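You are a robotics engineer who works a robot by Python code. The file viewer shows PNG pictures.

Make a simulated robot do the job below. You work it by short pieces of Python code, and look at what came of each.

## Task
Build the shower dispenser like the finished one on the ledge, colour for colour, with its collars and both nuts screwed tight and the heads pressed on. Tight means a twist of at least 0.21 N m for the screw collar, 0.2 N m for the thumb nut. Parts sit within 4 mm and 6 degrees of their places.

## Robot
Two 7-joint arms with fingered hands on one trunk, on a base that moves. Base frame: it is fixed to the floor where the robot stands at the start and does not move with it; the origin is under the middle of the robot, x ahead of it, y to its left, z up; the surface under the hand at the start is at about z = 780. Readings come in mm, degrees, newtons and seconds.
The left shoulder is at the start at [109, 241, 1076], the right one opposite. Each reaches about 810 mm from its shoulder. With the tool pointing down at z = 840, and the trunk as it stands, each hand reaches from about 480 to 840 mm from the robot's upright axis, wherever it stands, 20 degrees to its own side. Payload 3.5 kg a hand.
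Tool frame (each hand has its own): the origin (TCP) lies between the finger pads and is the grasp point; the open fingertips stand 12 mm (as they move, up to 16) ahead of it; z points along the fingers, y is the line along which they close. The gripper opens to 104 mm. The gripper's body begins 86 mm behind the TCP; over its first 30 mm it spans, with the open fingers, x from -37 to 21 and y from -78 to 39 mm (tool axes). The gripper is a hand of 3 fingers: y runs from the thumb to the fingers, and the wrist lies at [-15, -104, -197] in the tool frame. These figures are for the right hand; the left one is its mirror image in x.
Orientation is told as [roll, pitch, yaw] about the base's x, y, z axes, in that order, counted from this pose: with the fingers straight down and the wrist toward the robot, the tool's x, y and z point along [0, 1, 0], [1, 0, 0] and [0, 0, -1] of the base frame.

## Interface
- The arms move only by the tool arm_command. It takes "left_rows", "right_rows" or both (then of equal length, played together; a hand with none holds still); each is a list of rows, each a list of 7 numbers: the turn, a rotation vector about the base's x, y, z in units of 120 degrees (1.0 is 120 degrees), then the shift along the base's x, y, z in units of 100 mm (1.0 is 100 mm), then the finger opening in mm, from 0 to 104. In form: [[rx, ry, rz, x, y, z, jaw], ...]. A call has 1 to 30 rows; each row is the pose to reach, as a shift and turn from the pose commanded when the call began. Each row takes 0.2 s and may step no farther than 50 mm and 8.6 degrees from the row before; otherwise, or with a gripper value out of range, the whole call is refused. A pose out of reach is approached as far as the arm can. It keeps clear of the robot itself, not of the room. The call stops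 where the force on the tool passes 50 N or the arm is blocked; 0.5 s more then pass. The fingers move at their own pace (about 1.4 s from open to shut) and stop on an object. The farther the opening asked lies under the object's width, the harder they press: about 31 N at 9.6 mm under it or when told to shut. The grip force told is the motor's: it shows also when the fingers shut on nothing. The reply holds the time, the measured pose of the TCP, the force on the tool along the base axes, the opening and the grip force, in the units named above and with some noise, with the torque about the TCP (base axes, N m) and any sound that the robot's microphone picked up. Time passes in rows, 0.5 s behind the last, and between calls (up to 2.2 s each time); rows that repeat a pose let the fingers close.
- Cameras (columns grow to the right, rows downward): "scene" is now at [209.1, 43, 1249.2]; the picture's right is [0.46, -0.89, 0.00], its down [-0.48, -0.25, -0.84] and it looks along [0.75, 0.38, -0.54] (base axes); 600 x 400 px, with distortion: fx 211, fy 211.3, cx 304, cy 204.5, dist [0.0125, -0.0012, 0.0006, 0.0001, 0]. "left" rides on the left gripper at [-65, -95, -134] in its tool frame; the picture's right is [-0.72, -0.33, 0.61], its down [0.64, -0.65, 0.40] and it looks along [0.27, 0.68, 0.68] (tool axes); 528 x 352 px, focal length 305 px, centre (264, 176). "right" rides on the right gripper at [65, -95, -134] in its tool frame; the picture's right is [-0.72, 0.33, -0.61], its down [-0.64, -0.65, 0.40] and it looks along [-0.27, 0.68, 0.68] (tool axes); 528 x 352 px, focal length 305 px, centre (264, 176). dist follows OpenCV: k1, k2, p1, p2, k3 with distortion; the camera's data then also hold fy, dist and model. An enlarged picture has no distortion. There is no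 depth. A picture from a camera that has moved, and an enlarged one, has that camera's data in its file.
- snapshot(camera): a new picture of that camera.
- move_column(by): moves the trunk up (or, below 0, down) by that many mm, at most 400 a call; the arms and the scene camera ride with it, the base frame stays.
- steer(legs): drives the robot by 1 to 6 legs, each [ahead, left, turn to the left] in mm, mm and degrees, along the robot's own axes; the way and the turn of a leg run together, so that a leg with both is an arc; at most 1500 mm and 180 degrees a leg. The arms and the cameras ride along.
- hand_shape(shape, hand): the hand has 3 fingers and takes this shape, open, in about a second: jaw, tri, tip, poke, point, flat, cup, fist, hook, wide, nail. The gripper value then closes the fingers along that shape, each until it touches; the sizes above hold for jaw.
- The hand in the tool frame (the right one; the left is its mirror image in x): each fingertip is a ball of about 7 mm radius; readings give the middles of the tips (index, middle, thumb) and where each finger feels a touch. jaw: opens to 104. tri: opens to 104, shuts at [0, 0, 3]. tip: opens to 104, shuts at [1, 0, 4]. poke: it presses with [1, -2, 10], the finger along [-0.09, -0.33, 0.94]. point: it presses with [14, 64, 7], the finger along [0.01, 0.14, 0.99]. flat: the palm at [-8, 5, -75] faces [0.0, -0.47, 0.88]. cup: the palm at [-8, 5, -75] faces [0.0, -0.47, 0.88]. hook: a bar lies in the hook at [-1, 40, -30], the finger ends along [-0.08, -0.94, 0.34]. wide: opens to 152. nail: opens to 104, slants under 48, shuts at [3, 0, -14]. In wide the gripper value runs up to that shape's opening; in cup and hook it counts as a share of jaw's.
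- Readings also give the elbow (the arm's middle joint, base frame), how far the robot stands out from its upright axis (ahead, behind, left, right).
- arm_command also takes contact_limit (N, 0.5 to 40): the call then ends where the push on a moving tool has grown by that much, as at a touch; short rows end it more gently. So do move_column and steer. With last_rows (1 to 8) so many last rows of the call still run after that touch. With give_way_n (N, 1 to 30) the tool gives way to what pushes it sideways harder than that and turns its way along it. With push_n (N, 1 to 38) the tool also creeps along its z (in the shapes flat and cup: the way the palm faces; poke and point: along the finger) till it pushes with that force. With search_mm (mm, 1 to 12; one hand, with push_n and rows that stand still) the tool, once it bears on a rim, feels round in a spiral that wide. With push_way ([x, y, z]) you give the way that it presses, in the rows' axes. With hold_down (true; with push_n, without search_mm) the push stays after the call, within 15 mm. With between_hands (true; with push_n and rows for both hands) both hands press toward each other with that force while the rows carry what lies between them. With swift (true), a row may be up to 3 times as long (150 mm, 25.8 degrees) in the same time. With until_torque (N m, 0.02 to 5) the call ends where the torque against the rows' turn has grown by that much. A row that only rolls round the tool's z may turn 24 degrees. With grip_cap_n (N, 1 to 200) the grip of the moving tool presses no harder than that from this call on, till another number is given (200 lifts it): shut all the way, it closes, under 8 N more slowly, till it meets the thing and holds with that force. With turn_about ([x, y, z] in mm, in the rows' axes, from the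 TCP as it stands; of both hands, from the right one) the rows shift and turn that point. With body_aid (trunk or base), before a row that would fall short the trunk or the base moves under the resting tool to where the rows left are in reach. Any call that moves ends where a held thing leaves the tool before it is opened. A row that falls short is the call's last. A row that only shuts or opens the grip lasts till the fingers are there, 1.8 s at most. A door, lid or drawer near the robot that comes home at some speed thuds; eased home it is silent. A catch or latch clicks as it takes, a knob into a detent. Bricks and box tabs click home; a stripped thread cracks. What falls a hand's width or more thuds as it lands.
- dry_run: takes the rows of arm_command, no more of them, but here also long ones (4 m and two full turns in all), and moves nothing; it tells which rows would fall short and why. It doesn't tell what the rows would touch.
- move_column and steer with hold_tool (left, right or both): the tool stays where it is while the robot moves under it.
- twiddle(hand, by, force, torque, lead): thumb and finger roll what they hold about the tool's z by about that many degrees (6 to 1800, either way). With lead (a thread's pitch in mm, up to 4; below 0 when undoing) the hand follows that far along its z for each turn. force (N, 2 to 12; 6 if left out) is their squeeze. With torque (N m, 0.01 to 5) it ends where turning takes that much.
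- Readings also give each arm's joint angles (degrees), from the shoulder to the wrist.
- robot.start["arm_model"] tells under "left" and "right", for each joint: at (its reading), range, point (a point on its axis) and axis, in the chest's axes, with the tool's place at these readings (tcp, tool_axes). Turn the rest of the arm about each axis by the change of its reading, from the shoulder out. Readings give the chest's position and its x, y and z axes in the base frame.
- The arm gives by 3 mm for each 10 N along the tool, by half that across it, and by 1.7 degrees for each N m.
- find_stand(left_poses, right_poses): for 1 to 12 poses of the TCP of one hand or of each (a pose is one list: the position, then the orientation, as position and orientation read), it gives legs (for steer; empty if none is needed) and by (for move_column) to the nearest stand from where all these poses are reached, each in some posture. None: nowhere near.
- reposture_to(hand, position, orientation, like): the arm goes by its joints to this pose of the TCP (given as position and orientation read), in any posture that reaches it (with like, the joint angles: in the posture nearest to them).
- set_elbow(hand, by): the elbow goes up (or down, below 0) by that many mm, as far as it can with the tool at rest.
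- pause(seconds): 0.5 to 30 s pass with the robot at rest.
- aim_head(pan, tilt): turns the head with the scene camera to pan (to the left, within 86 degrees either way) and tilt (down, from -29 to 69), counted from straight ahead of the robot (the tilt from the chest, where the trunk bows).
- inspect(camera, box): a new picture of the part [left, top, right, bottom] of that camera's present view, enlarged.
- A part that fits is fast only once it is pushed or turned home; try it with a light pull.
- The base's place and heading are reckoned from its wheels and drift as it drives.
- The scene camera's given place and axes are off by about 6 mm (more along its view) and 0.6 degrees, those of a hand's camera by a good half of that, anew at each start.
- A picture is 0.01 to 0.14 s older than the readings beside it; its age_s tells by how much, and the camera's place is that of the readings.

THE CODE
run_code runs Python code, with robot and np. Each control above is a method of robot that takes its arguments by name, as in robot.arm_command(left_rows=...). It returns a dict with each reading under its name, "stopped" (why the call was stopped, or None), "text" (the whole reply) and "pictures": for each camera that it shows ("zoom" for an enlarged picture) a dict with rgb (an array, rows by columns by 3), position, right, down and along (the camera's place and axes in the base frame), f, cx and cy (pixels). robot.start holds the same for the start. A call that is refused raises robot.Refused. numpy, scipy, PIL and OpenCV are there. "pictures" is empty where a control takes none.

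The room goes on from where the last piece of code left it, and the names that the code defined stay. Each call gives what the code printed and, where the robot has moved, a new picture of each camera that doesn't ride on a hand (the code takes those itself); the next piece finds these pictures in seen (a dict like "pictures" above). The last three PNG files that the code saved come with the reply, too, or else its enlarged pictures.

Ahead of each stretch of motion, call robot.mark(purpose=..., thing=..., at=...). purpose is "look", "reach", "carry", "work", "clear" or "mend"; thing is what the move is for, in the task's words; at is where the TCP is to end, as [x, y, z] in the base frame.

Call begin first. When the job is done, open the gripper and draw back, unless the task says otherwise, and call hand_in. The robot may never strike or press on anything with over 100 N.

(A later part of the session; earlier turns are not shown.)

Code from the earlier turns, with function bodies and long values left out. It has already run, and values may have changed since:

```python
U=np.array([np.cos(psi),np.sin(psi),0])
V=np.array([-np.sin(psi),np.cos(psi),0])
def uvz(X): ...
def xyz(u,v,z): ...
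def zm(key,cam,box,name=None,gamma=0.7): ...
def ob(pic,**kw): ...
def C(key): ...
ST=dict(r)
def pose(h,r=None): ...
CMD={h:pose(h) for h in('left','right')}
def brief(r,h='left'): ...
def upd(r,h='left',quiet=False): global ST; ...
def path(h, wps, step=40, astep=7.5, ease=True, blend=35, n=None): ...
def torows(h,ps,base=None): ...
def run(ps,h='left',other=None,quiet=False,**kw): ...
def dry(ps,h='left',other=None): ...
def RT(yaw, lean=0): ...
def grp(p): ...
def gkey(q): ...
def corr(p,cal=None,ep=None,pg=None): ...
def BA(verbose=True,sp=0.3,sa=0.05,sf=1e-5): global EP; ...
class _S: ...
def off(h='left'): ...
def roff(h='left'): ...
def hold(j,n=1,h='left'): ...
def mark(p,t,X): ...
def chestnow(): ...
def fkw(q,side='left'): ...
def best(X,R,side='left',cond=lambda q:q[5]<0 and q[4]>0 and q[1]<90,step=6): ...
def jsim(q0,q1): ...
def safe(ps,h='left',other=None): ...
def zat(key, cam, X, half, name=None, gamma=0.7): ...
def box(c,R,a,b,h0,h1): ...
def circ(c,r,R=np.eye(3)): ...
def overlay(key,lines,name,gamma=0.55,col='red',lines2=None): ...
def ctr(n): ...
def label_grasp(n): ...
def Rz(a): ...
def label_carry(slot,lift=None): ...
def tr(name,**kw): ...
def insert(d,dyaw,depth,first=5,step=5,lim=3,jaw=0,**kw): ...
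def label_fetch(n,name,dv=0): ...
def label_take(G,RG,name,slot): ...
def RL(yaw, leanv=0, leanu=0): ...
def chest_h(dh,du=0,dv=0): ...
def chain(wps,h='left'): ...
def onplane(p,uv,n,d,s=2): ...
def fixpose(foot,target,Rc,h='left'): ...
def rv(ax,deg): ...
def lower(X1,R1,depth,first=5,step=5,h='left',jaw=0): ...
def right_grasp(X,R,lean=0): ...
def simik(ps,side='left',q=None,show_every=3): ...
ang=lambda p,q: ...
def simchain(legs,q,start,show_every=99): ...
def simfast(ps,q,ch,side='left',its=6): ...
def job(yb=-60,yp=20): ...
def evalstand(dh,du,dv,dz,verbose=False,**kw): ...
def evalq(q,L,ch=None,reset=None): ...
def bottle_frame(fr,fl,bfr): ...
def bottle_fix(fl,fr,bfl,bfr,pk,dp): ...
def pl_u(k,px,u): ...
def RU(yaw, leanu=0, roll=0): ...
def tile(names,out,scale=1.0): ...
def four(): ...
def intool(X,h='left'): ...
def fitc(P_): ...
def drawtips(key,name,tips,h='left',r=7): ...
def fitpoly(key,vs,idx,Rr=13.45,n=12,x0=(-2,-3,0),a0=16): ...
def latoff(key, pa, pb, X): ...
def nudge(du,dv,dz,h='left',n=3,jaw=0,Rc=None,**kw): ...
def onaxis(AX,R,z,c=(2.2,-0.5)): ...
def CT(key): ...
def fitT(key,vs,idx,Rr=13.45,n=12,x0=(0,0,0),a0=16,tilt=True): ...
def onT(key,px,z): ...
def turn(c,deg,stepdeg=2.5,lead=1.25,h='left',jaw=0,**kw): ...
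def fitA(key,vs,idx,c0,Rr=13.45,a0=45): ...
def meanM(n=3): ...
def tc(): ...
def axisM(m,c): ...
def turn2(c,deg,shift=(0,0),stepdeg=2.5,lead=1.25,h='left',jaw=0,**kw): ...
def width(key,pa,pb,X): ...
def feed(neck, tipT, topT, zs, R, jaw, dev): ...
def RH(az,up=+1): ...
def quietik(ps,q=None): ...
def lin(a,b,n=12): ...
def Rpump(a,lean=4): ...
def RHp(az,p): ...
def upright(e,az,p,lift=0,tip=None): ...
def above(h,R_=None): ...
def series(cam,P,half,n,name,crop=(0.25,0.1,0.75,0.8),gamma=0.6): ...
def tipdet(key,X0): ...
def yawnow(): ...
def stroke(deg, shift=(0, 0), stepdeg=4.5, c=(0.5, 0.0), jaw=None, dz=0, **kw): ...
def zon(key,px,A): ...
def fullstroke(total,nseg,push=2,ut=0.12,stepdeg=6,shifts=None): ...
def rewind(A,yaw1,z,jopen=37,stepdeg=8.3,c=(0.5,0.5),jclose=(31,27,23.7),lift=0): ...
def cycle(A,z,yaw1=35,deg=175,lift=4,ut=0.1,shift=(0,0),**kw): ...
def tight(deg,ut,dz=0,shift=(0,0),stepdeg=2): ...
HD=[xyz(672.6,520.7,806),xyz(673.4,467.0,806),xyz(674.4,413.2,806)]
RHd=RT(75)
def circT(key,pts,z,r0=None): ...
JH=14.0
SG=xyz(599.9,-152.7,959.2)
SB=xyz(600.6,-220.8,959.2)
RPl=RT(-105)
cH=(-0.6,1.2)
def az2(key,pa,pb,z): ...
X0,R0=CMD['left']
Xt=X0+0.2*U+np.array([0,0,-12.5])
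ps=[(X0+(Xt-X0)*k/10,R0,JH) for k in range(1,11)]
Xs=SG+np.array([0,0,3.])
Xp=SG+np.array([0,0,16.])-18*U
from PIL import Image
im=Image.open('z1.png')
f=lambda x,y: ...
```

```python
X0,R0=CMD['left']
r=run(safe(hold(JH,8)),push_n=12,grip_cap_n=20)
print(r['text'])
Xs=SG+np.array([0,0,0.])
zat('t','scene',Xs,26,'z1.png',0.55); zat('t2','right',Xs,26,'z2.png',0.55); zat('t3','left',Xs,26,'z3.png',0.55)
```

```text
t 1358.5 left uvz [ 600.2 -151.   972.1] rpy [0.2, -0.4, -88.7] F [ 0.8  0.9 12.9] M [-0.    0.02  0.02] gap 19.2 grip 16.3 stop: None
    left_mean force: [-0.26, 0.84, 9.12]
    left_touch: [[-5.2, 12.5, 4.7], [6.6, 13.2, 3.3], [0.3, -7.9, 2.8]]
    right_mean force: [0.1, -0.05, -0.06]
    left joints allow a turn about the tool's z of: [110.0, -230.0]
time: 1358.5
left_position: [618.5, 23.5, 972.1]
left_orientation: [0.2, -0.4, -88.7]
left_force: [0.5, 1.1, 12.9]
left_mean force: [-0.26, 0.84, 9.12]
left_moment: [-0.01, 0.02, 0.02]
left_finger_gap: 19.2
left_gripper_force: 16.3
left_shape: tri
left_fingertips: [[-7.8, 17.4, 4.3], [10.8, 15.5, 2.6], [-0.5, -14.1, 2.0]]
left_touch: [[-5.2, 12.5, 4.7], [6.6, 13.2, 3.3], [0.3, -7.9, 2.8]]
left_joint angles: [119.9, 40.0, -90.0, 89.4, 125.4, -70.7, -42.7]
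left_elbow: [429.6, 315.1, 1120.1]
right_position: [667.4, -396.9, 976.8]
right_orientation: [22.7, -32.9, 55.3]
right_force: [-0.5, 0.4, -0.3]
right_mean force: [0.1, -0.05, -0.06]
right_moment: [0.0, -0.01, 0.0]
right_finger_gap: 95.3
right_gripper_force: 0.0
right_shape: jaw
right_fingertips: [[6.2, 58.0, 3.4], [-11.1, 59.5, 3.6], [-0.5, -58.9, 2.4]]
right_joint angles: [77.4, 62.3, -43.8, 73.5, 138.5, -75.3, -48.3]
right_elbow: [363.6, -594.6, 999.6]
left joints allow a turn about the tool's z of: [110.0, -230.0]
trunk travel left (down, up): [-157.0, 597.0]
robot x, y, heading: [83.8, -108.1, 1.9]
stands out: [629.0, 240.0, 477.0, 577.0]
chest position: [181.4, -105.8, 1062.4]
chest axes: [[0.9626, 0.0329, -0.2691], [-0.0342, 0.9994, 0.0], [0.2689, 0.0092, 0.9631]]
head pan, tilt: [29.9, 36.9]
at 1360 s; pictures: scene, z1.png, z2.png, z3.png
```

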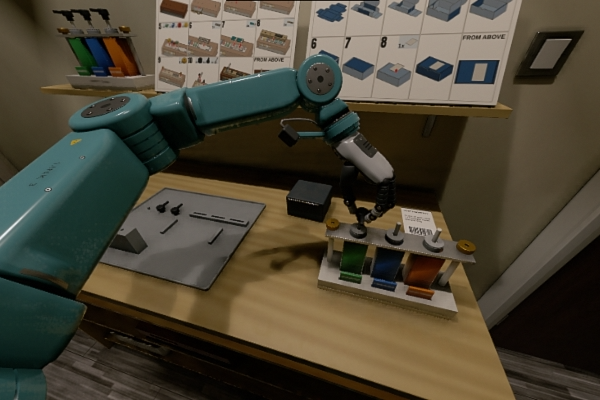

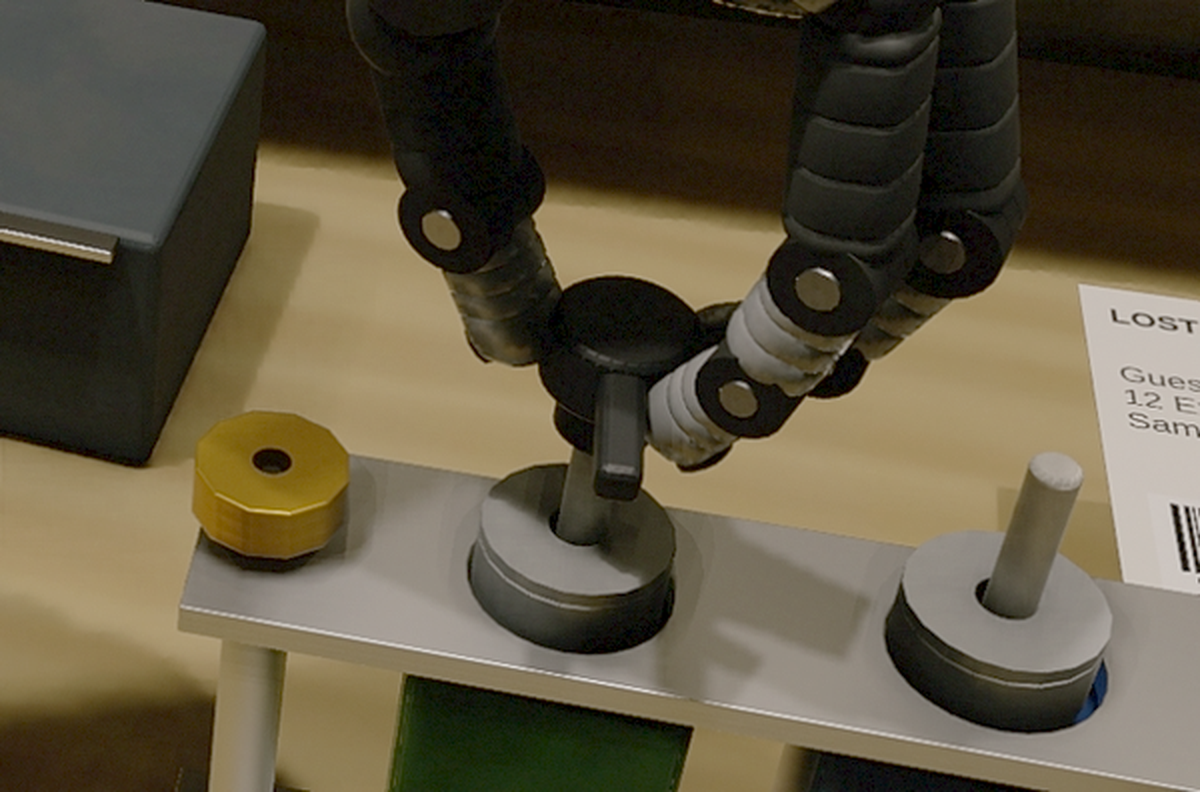

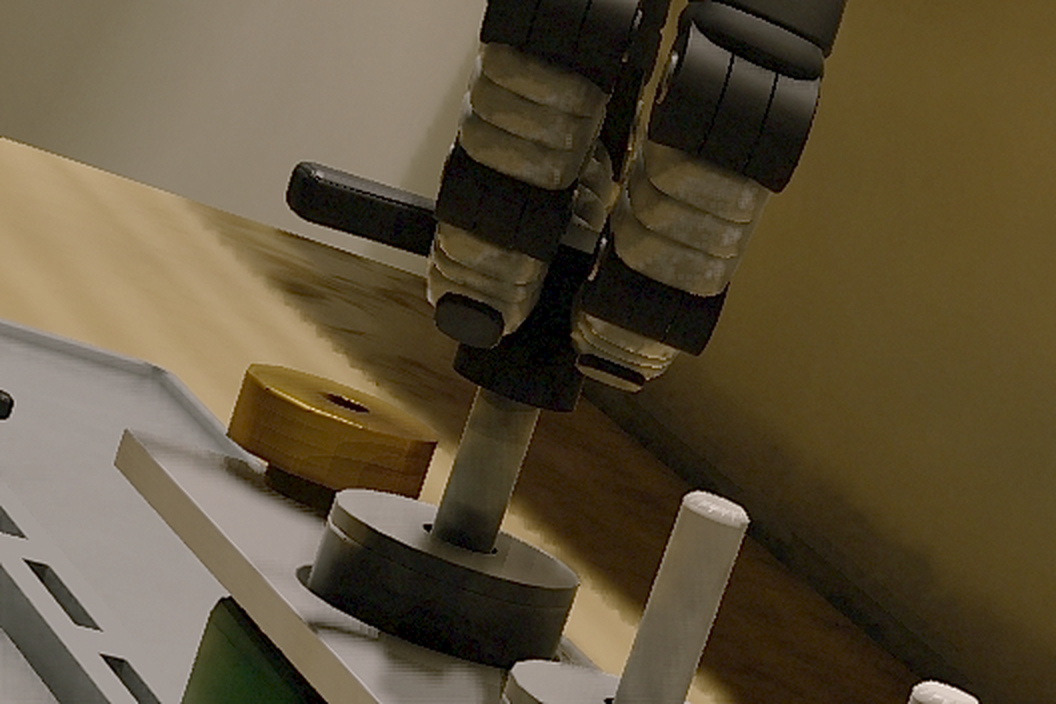

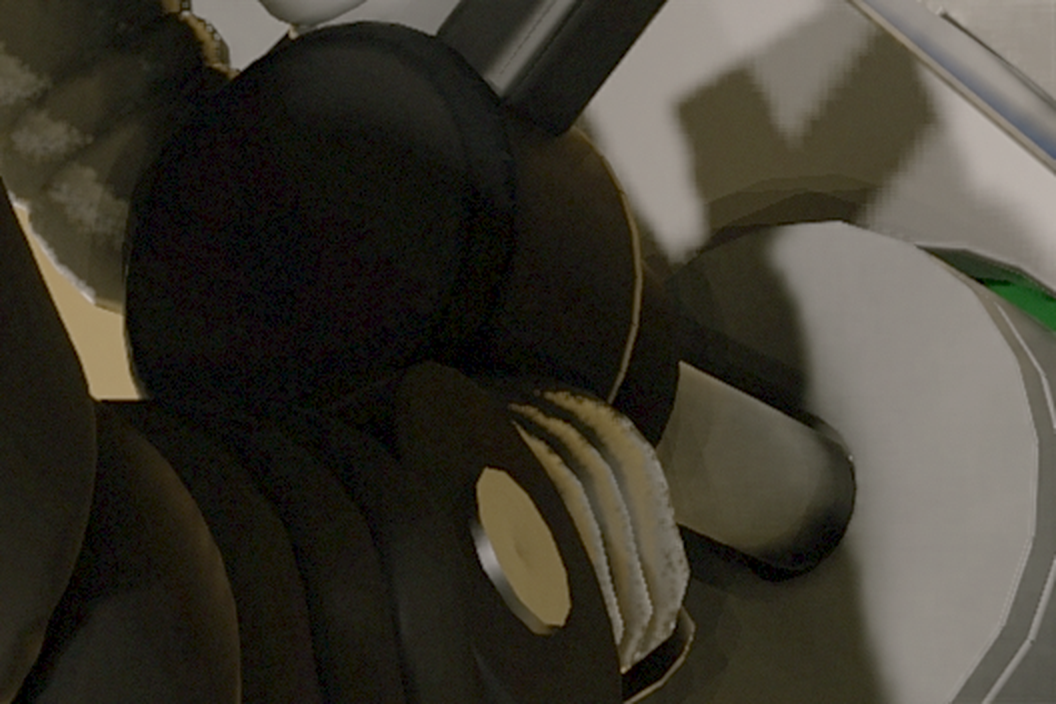

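```python
A=SG.copy()
print('skirt bottom',zon('t2',(515,389),A),'collar top',zon('t2',(463,538),A))
print('blue stem top',zon('t2',(716,508),SB))
upd(robot.pause(seconds=0.5))
```

```text
skirt bottom 953.8930371667834 collar top 931.9010203018349
blue stem top 959.7438256630835
t 1362.7 left uvz [ 600.7 -151.   969.7] rpy [0.2, -0.2, -88.7] F [-0.6 -0.   8.3] M [-0.01 -0.01  0.02] gap 19.3 grip 17.0 stop: None
    left_mean force: [-0.78, 0.68, 8.31]
    left_touch: [[-5.6, 12.8, 3.7], [7.1, 12.8, 3.3], [0.8, -8.7, 1.9]]
    right_mean force: [-0.11, -0.32, -0.15]
at 1363 s; pictures: scene
```

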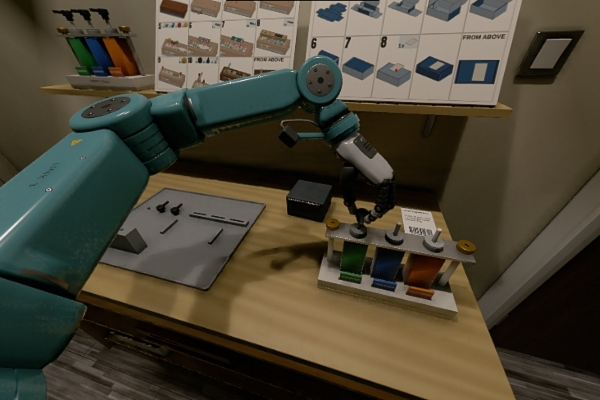

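```python
r=run(safe(hold(JH,8)),push_n=17)
print([l for l in r['text'].split('\n') if 'sound' in l or 'click' in l or 'heard' in l])
Xs=SG+np.array([0,0,-3.])
zat('t','scene',Xs,26,'z1.png',0.55); zat('t2','right',Xs,26,'z2.png',0.55); zat('t3','left',Xs,26,'z3.png',0.55)
```

```text
t 1366.6 left uvz [ 599.8 -151.3  967. ] rpy [0.4, -0.4, -88.7] F [-0.7  1.1 16.4] M [-0.01  0.02  0.03] gap 19.3 grip 17.5 stop: None
    left_mean force: [-0.7, 1.68, 14.23]
    left_touch: [[-5.7, 12.5, 4.0], [7.2, 12.3, 2.4], [-0.3, -9.2, 2.6]]
    right_mean force: [-0.06, -0.04, 0.19]
    left joints allow a turn about the tool's z of: [110.0, -230.0]
    heard: snap
['heard: snap']
at 1368 s; pictures: scene, z1.png, z2.png, z3.png
```

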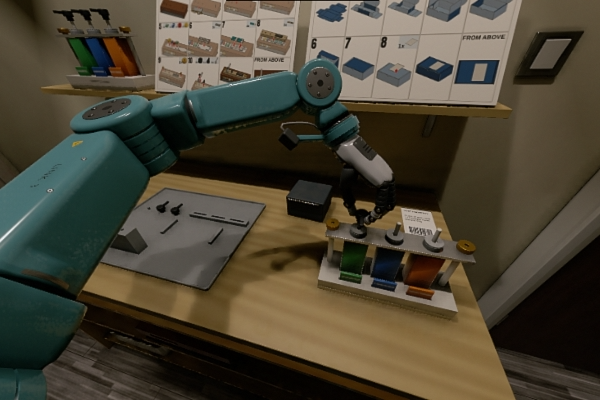

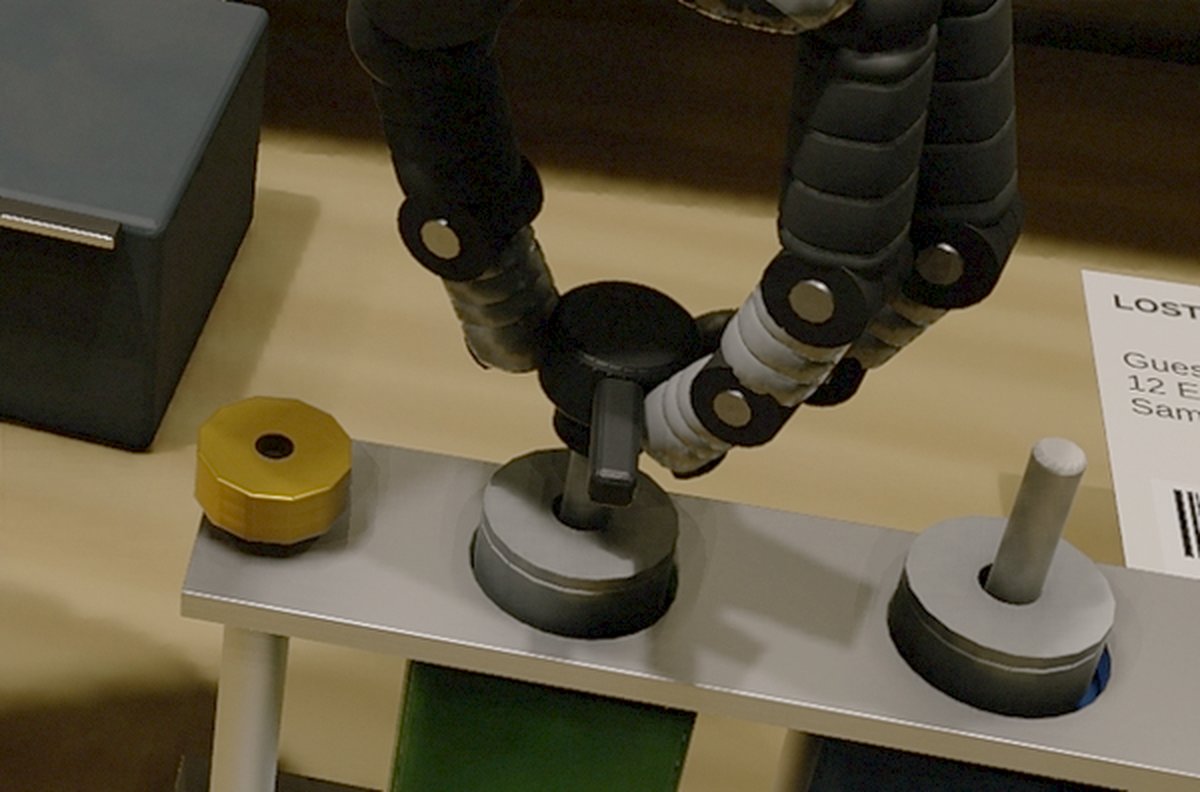

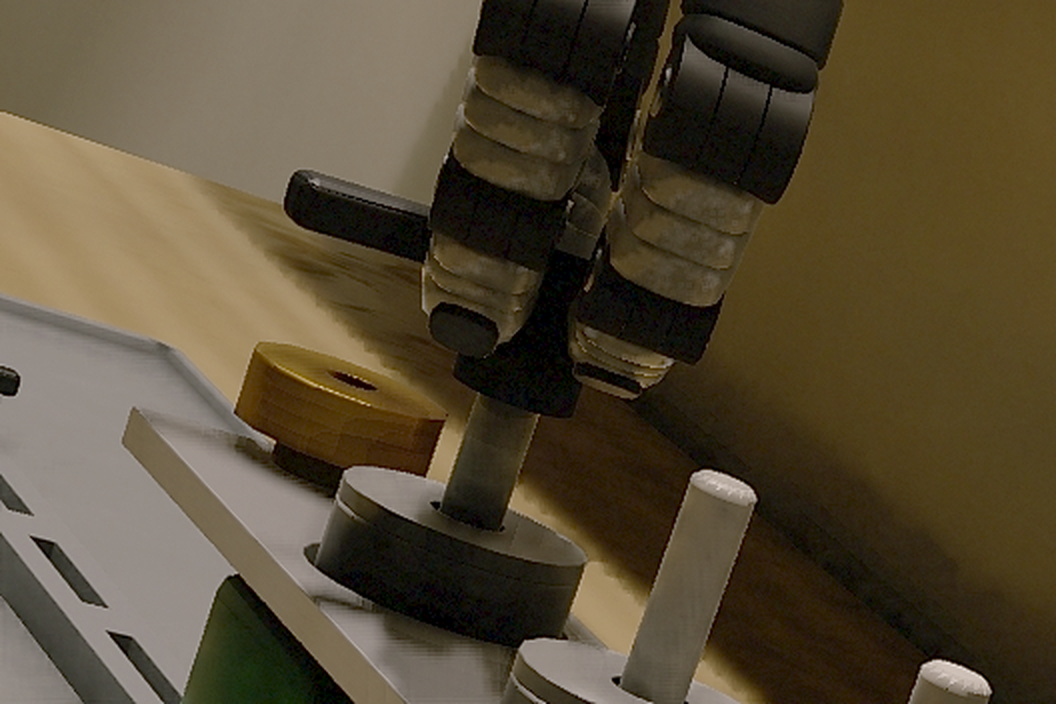

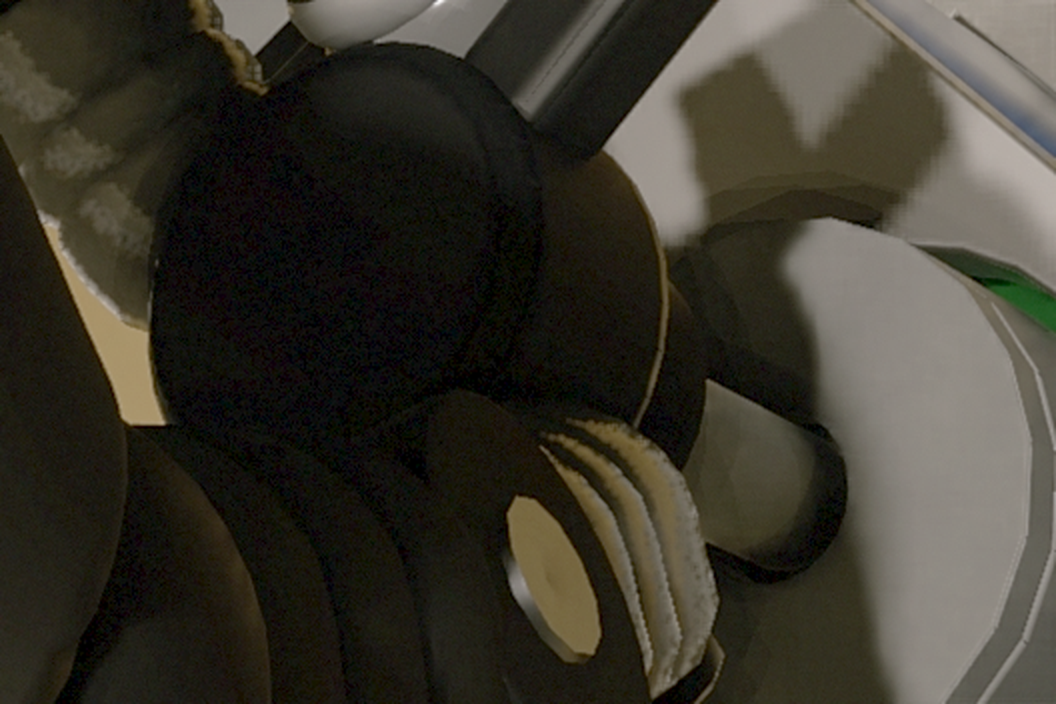

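```python
print('skirt bottom',zon('t2',(515,395),SG),'collar top',zon('t2',(470,515),SG))
X0,R0=CMD['left']; Z=np.array([0,0,1.])
mark('clear','head',X0+42*Z)
ps=[(X0+2.5*Z,R0,JH),(X0+4.5*Z,R0,JH),(X0+4.5*Z,R0,21),(X0+4.5*Z,R0,27),(X0+5*Z,R0,34),(X0+10*Z,R0,36),(X0+24*Z,R0,36),(X0+46*Z,R0,36)]
run(safe(ps),grip_cap_n=10)
CMD['left']=pose('left')
print(uvz(CMD['left'][0]))
XH1=HD[1]+3.0*U+3.4*V; XH1[2]=829
wps=[(xyz(612,40,1022),RT(-62),34),(xyz(640,290,985),RT(5),32),(XH1+[0,0,62],RT(70),32),(XH1,RHd,32)]
psT=path('left',wps,step=42,astep=8)
print(len(psT)); safe(psT)
zat('t','scene',SG,26,'z1.png',0.55); zat('t2','right',SG,26,'z2.png',0.55)
```

```text
skirt bottom 949.9275645850473 collar top 932.0226653824722
t 1370.8 left uvz [ 602.1 -151.3 1003.8] rpy [0.1, -0.1, -88.8] F [ 0.3 -0.7  0.7] M [-0.02  0.02  0.02] gap 35.4 grip 0.0 stop: None
    left joints allow a turn about the tool's z of: [60.0, -220.0]
[ 602.14 -151.28 1003.8 ]
26
at 1372 s; pictures: scene, z1.png, z2.png
```

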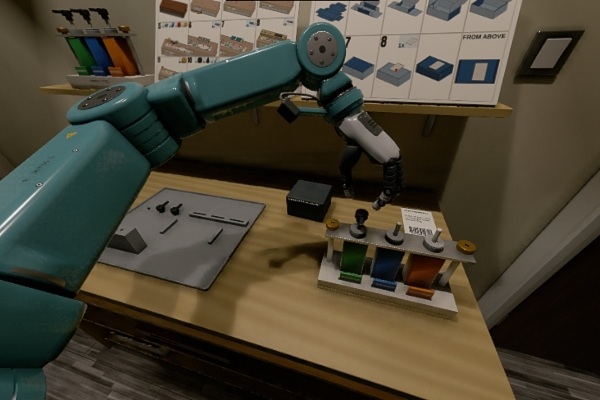

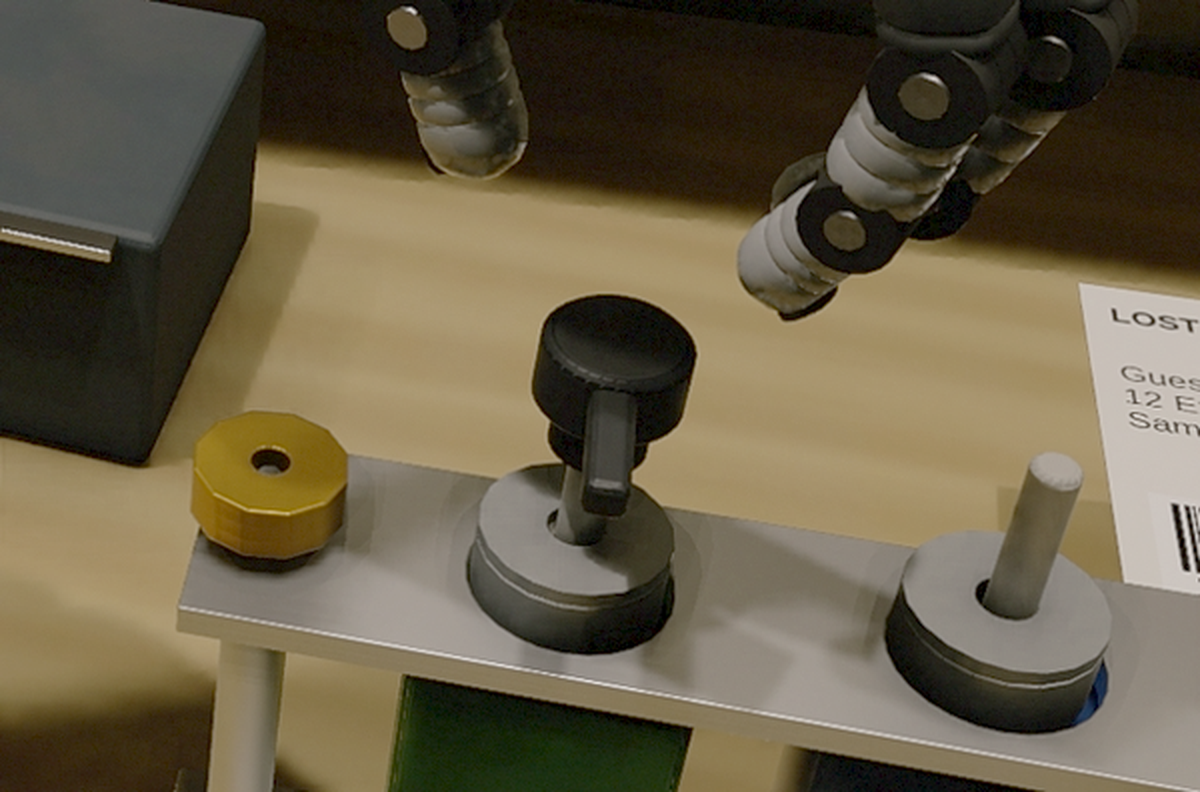

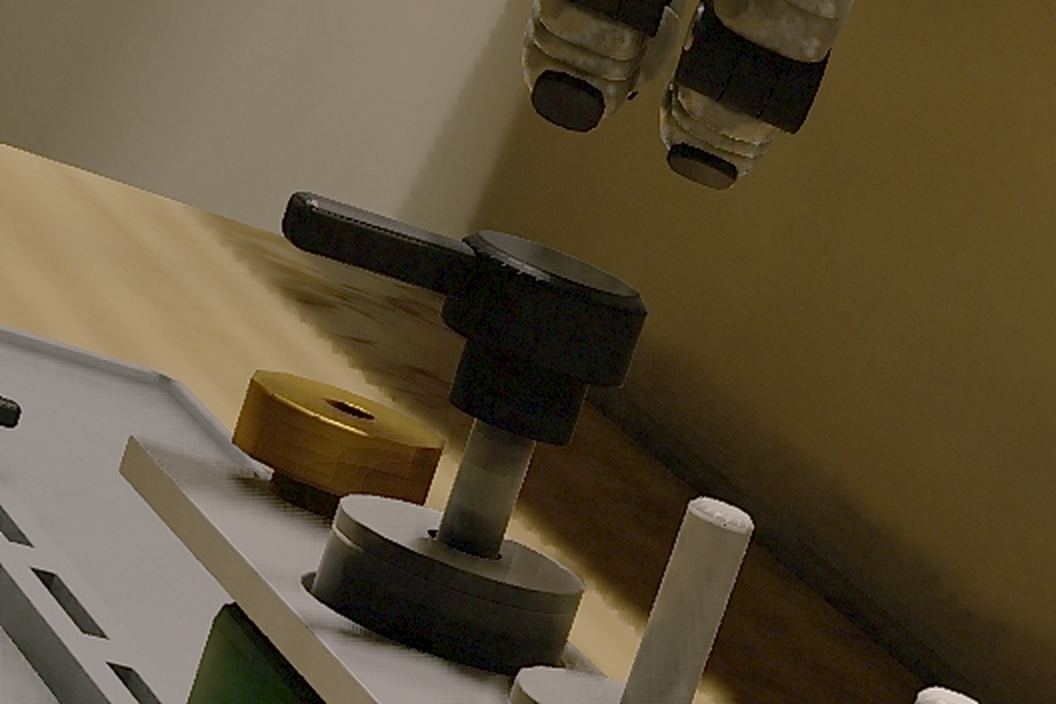

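```python
print('skirt',zon('t2',(510,422),SG),'top',zon('t2',(558,263),SG),'az',az2('t',(611,393),(605,487),969.5))
mark('reach','head',XH1-[0,0,24])
run(safe(psT))
zat('t3','left',HD[1],40,'z3.png',0.6); zat('t','scene',HD[1],60,'z1.png',0.7)
```

```text
skirt 949.3517566922517 top 972.0102876813806 az 181.42662416439148
t 1377.6 left uvz [676.1 472.8 830.2] rpy [0.4, -0.1, 91.4] F [ 0.4  0.7 -0.3] M [-0.02 -0.02 -0.03] gap 29.5 grip 0.0 stop: None
    left joints allow a turn about the tool's z of: [90.0, -40.0]
at 1378 s; pictures: scene, z3.png, z1.png
```

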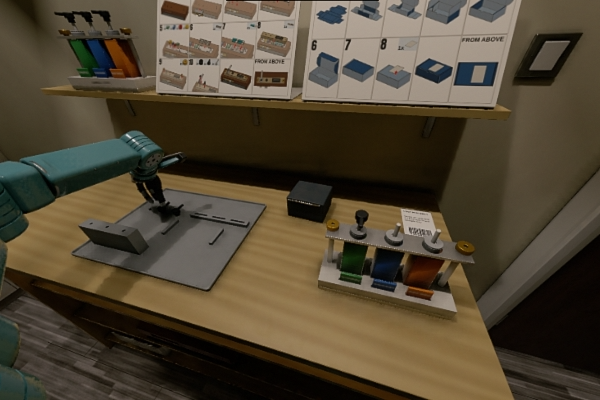

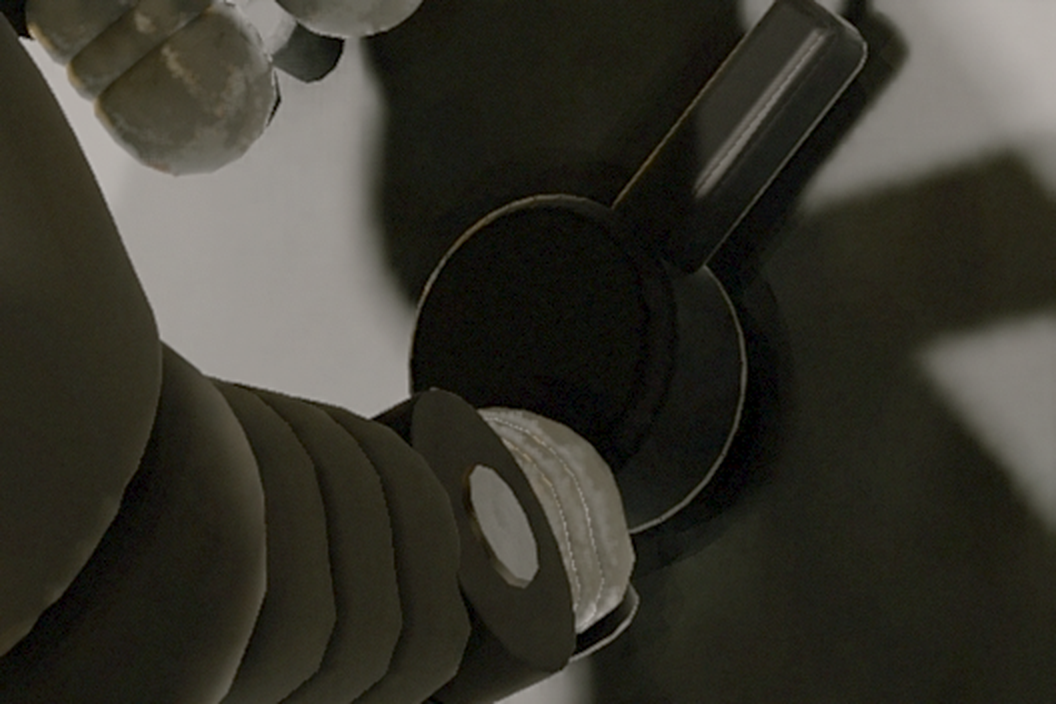

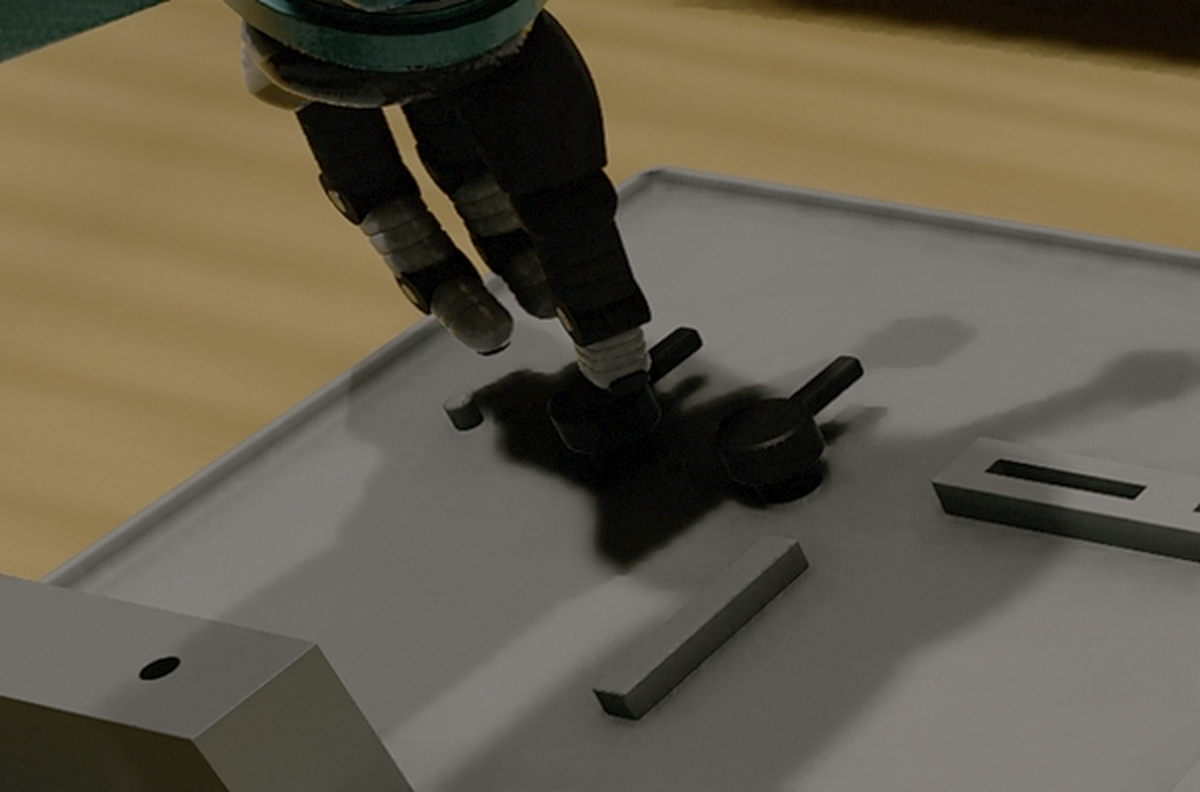

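```python
top=[(411,355),(423,297),(458,242),(505,206),(550,196),(598,205)]
bot=[(712,270),(738,320),(746,370),(735,430),(700,490),(640,530)]
for z in (23.2,24.2,25.2): print(z,circT('t3',top,z,11.5).round(1),circT('t3',top,z).round(1),circT('t3',bot,z+11,11.5).round(1),circT('t3',bot,z+11).round(1))
print('spout az',az2('t3',(615,205),(778,2),805),az2('t3',(706,265),(864,60),799))
print(uvz(CMD['left'][0]),uvz(pose('left')[0]),ST['left_fingertips'])
```

```text
23.2 [-1.5 -5.4 11.5] [-1.5 -5.  11.2] [-1.6 -5.7 11.5] [-1.2 -5.2 12. ]
24.2 [-1.1 -4.7 11.5] [-1.1 -4.5 11.3] [-1.3 -5.2 11.5] [-0.8 -4.7 12.1]
25.2 [-0.7 -4.  11.5] [-0.7 -3.9 11.4] [-1.  -4.7 11.5] [-0.5 -4.1 12.2]
spout az 0.02159354589784868 1.540935260225505
[676.4 470.4 829. ] [676.06 472.75 830.2 ] [[-9.3, 23.5, 4.0], [9.0, 23.6, 4.4], [0.1, -24.7, 3.3]]
at 1378 s; pictures: none, as the robot has not moved
```

```python
Xg=xyz(676.8,469.2,805)
run(safe(path('left',[(Xg+[0,0,13],RHd,32),(Xg,RHd,32)],step=9,blend=5)),contact_limit=4)
zat('t3','left',Xg,40,'z3.png',0.5)
print(ST['left_touch'])
```

```text
t 1382.2 left uvz [674.6 470.2 805. ] rpy [0.3, 0.0, 91.2] F [ 0.2 -1.3 -0.5] M [ 0.05 -0.03 -0.01] gap 29.5 grip 0.0 stop: None
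    left joints allow a turn about the tool's z of: [90.0, -40.0]
Traceback (most recent call last):
  File "code306", line 4, in <module>
    print(ST['left_touch'])
          ~~^^^^^^^^^^^^^^
KeyError: 'left_touch'
at 1382 s; pictures: scene, z3.png
```

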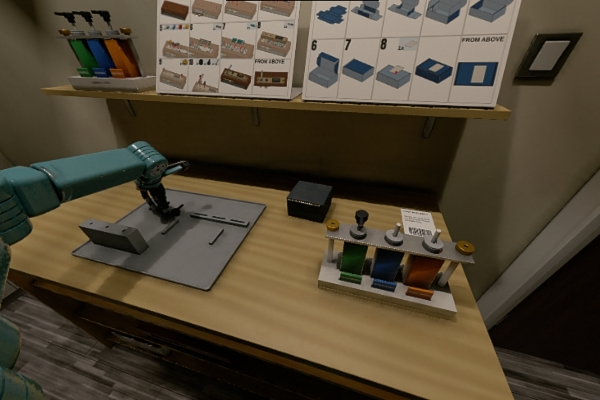

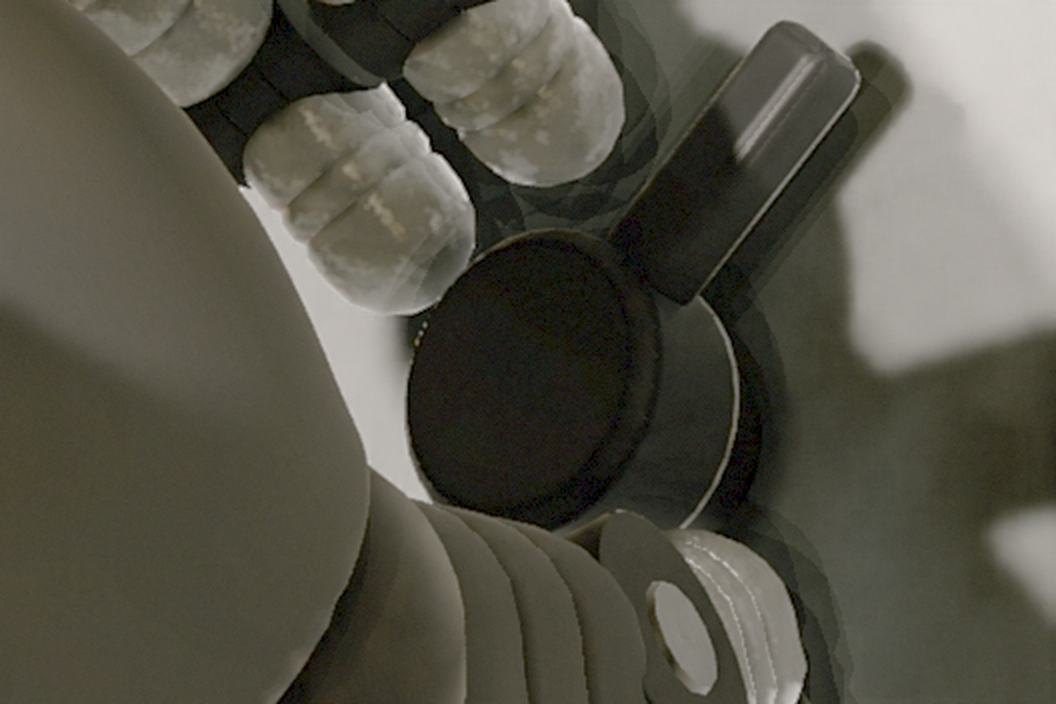

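```python
top=[(408,430),(410,365),(435,305),(480,255),(545,229),(595,238)]
bot=[(702,298),(728,335),(739,400),(730,450),(708,497),(685,527)]
for z in (-2,-1,0): print(z,circT('t3',top,z,11.5).round(1),circT('t3',top,z).round(1),circT('t3',bot,z+11,11.5).round(1),circT('t3',bot,z+11).round(1))
```

```text
-2 [-1.1 -4.2 11.5] [-1.1 -3.9 11.3] [-1.3 -4.3 11.5] [-1.1 -4.1 11.8]
-1 [-0.7 -3.4 11.5] [-0.6 -3.2 11.4] [-1.  -3.7 11.5] [-0.6 -3.5 11.9]
0 [-0.2 -2.6 11.5] [-0.2 -2.5 11.5] [-0.6 -3.1 11.5] [-0.2 -2.9 11.9]
at 1382 s; pictures: none, as the robot has not moved
```

```python
X0,R0=CMD['left']; X1=X0+0.9*U-1.8*V
run(safe([(X0+0.6*(X1-X0),R0,29),(X1,R0,26),(X1,R0,21),(X1,R0,17.5),(X1,R0,JH),(X1,R0,JH)]),grip_cap_n=10)
s=tc()
zat('t3','left',Xg,40,'z3.png',0.5)
```

```text
t 1385.9 left uvz [676.4 469.4 805.8] rpy [0.3, 0.0, 91.2] F [-0.1 -1.2 -0.3] M [0.01 0.01 0.02] gap 19.1 grip 9.9 stop: None
    left_mean force: [-0.11, 0.11, -0.12]
    left_touch: [[-4.3, 11.0, 4.4], [5.6, 13.1, 3.0], [-1.0, -10.0, 3.2]]
    right_mean force: [-0.07, -0.08, 0.11]
    left joints allow a turn about the tool's z of: [90.0, -40.0]
touch centre [ 2.9  1.4 12. ]
at 1386 s; pictures: scene, z3.png
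```

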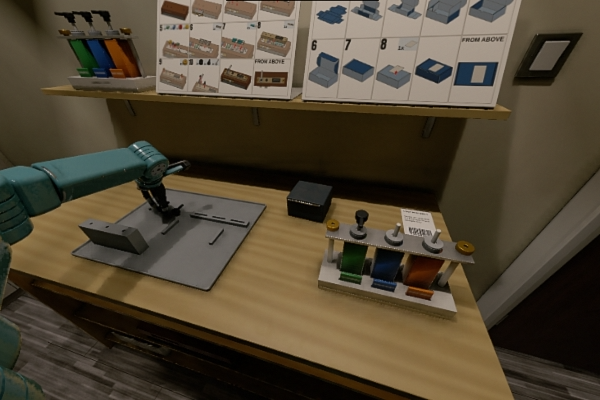

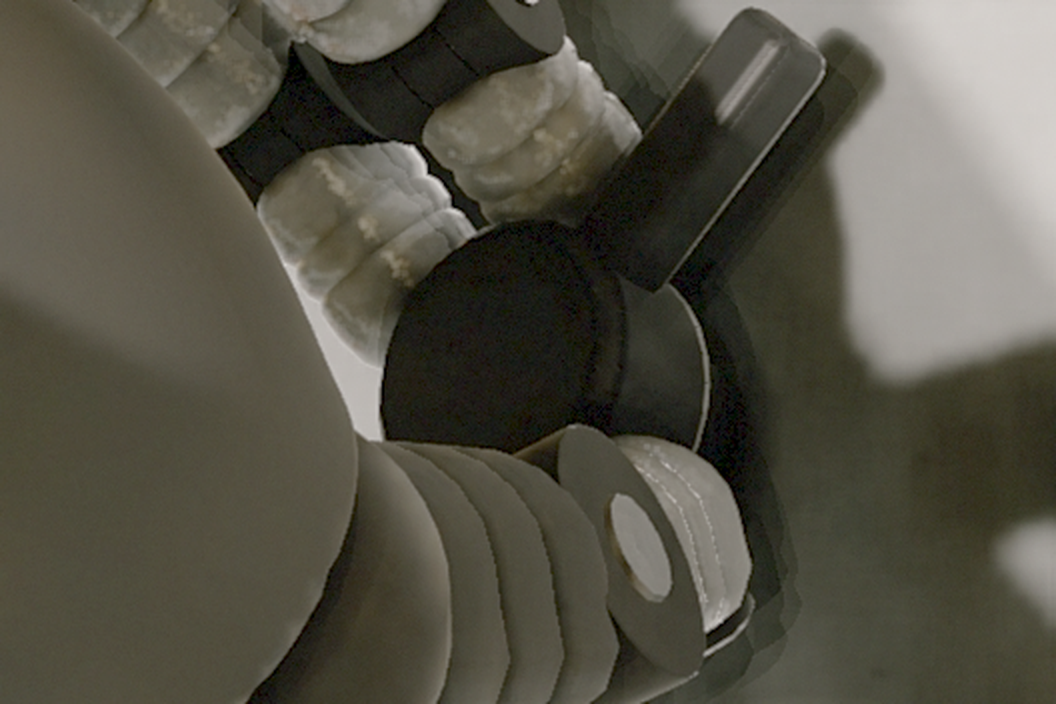

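```python
X0,R0=CMD['left']
Xh=onaxis(SB,RPl,984,cH)
mark('carry','head',Xh-[0,0,8])
run(safe([(X0+dz*Z,R0,JH) for dz in (2,6,12,20,30)]),contact_limit=6)
if ST['stopped'] or len([t for t in ST.get('left_touch',[]) if t is not None])<3: raise RuntimeError('check grip')
wps=[(X0+85*Z,RT(70),JH),(xyz(640,290,985),RT(5),JH),(xyz(612,40,1020),RT(-60),JH),(Xh+32*Z,RT(-103),JH),(Xh,RPl,JH)]
ps=path('left',wps,step=40,astep=7.8,blend=28); print(len(ps), [uvz(p[0]).round(0).tolist() for p in ps[-8:]])
safe(ps[:30])
if len(ps)<=30: run(ps)
Xs=SB+np.array([0,0,6.])
zat('t','scene',Xs,26,'z1.png',0.55); zat('t2','right',Xs,26,'z2.png',0.55); zat('t3','left',Xs+5*Z,32,'z3.png',0.55)
```

```text
t 1388.0 left uvz [675.3 468.2 835.4] rpy [0.2, 0.0, 91.2] F [-0.2  0.7  0.1] M [-0.02 -0.05 -0.02] gap 19.3 grip 9.8 stop: None
    left_touch: [[-5.4, 12.3, 3.7], [6.7, 13.0, 2.9], [-0.1, -9.9, 3.0]]
    left joints allow a turn about the tool's z of: [100.0, -40.0]
27 [[610.0, -8.0, 1019.0], [608.0, -47.0, 1019.0], [607.0, -87.0, 1018.0], [605.0, -126.0, 1017.0], [604.0, -166.0, 1017.0], [602.0, -205.0, 1014.0], [601.0, -220.0, 996.0], [601.0, -220.0, 984.0]]
t 1394.0 left uvz [ 600.3 -216.9  985.8] rpy [0.0, 0.1, -88.8] F [0.2 1.  0.3] M [ 0.04 -0.02 -0.03] gap 18.6 grip 10.3 stop: None
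    left_touch: [[-4.7, 11.3, 4.1], [6.5, 12.5, 2.9], [0.4, -9.8, 3.1]]
    left joints allow a turn about the tool's z of: [60.0, -200.0]
at 1396 s; pictures: scene, z1.png, z2.png, z3.png
```

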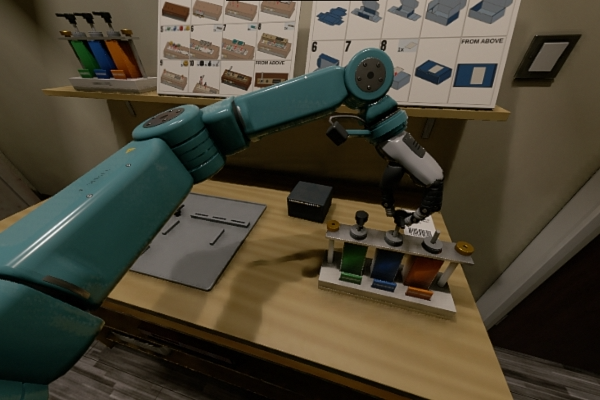

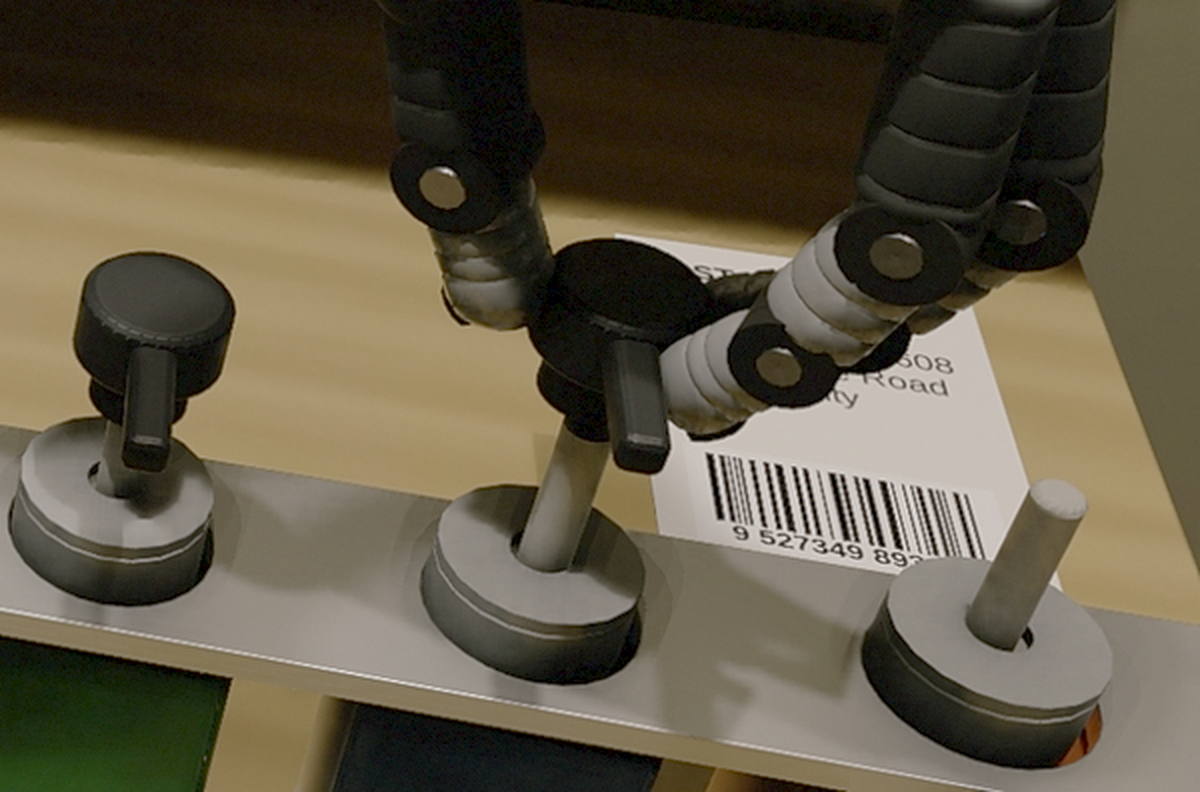

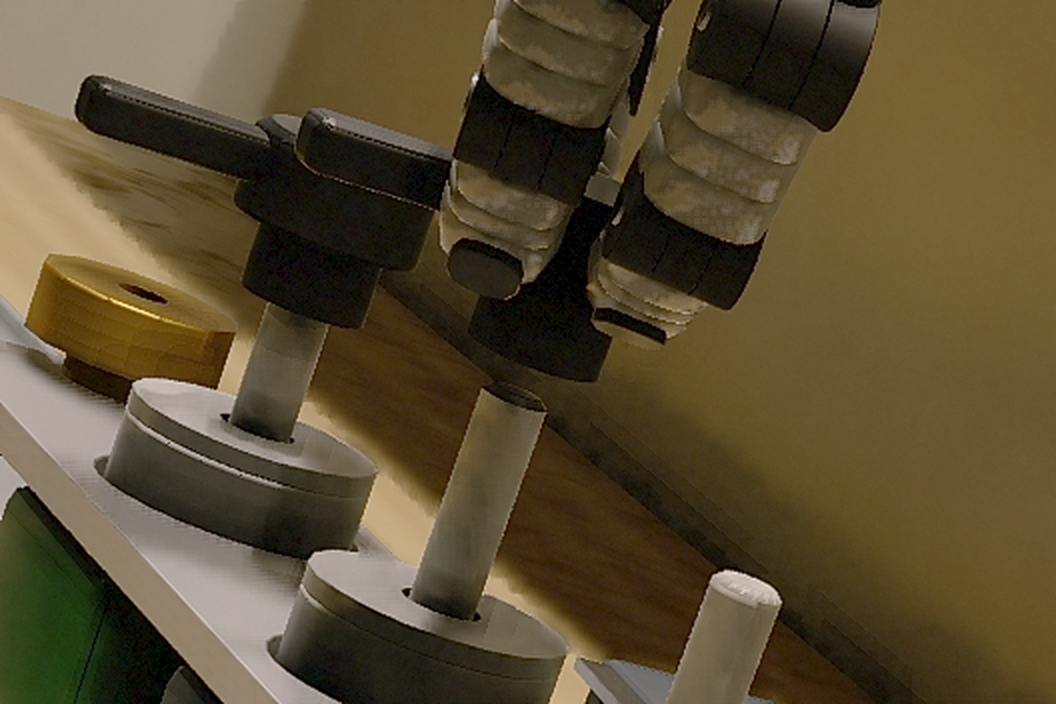

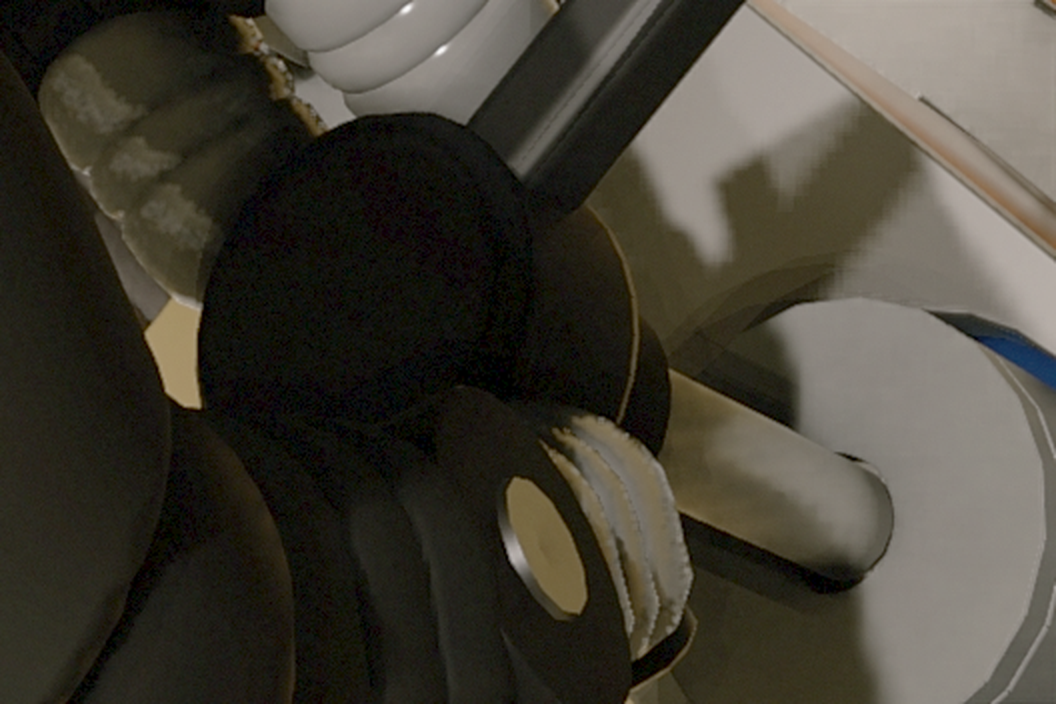

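```python
im=Image.open('z1.png'); im.crop((460,230,790,600)).resize((990,1110),Image.LANCZOS).point(lambda v:int(255*(v/255)**0.7)).save('z4.png')
print(uvz(CMD['left'][0]),uvz(pose('left')[0]))
latoff('t2',(534,357),(516,397),SB)
print('skirt z',zon('t2',(534,357),SB),'stem top',zon('t2',(516,397),SB))
print('az',az2('t',(635,342),(644,444),986),az2('t3',(468,125),(562,2),986),az2('t3',(590,195),(742,5),980))
bot=[(590,208),(618,250),(636,310),(635,365),(622,415)]
top=[(200,340),(208,265),(250,195),(310,140),(390,114),(450,120)]
for z in (-2,-1): print(circT('t3',top,z,11.5).round(1),circT('t3',bot,z+11,11.5).round(1))
```

```text
[ 601.49 -219.8   984.  ] [ 600.35 -216.92  985.8 ]
t2 target-part = 0.43 along [-0.91  0.42  0.  ]
skirt z 964.8895665379305 stem top 959.3872771567756
az 178.59742873867893 181.20491371717145 179.83526737608412
[ 0.4 -1.3 11.5] [ 0.5 -1.5 11.5]
[ 0.9 -0.5 11.5] [ 0.8 -0.8 11.5]
at 1396 s; pictures: z4.png
```

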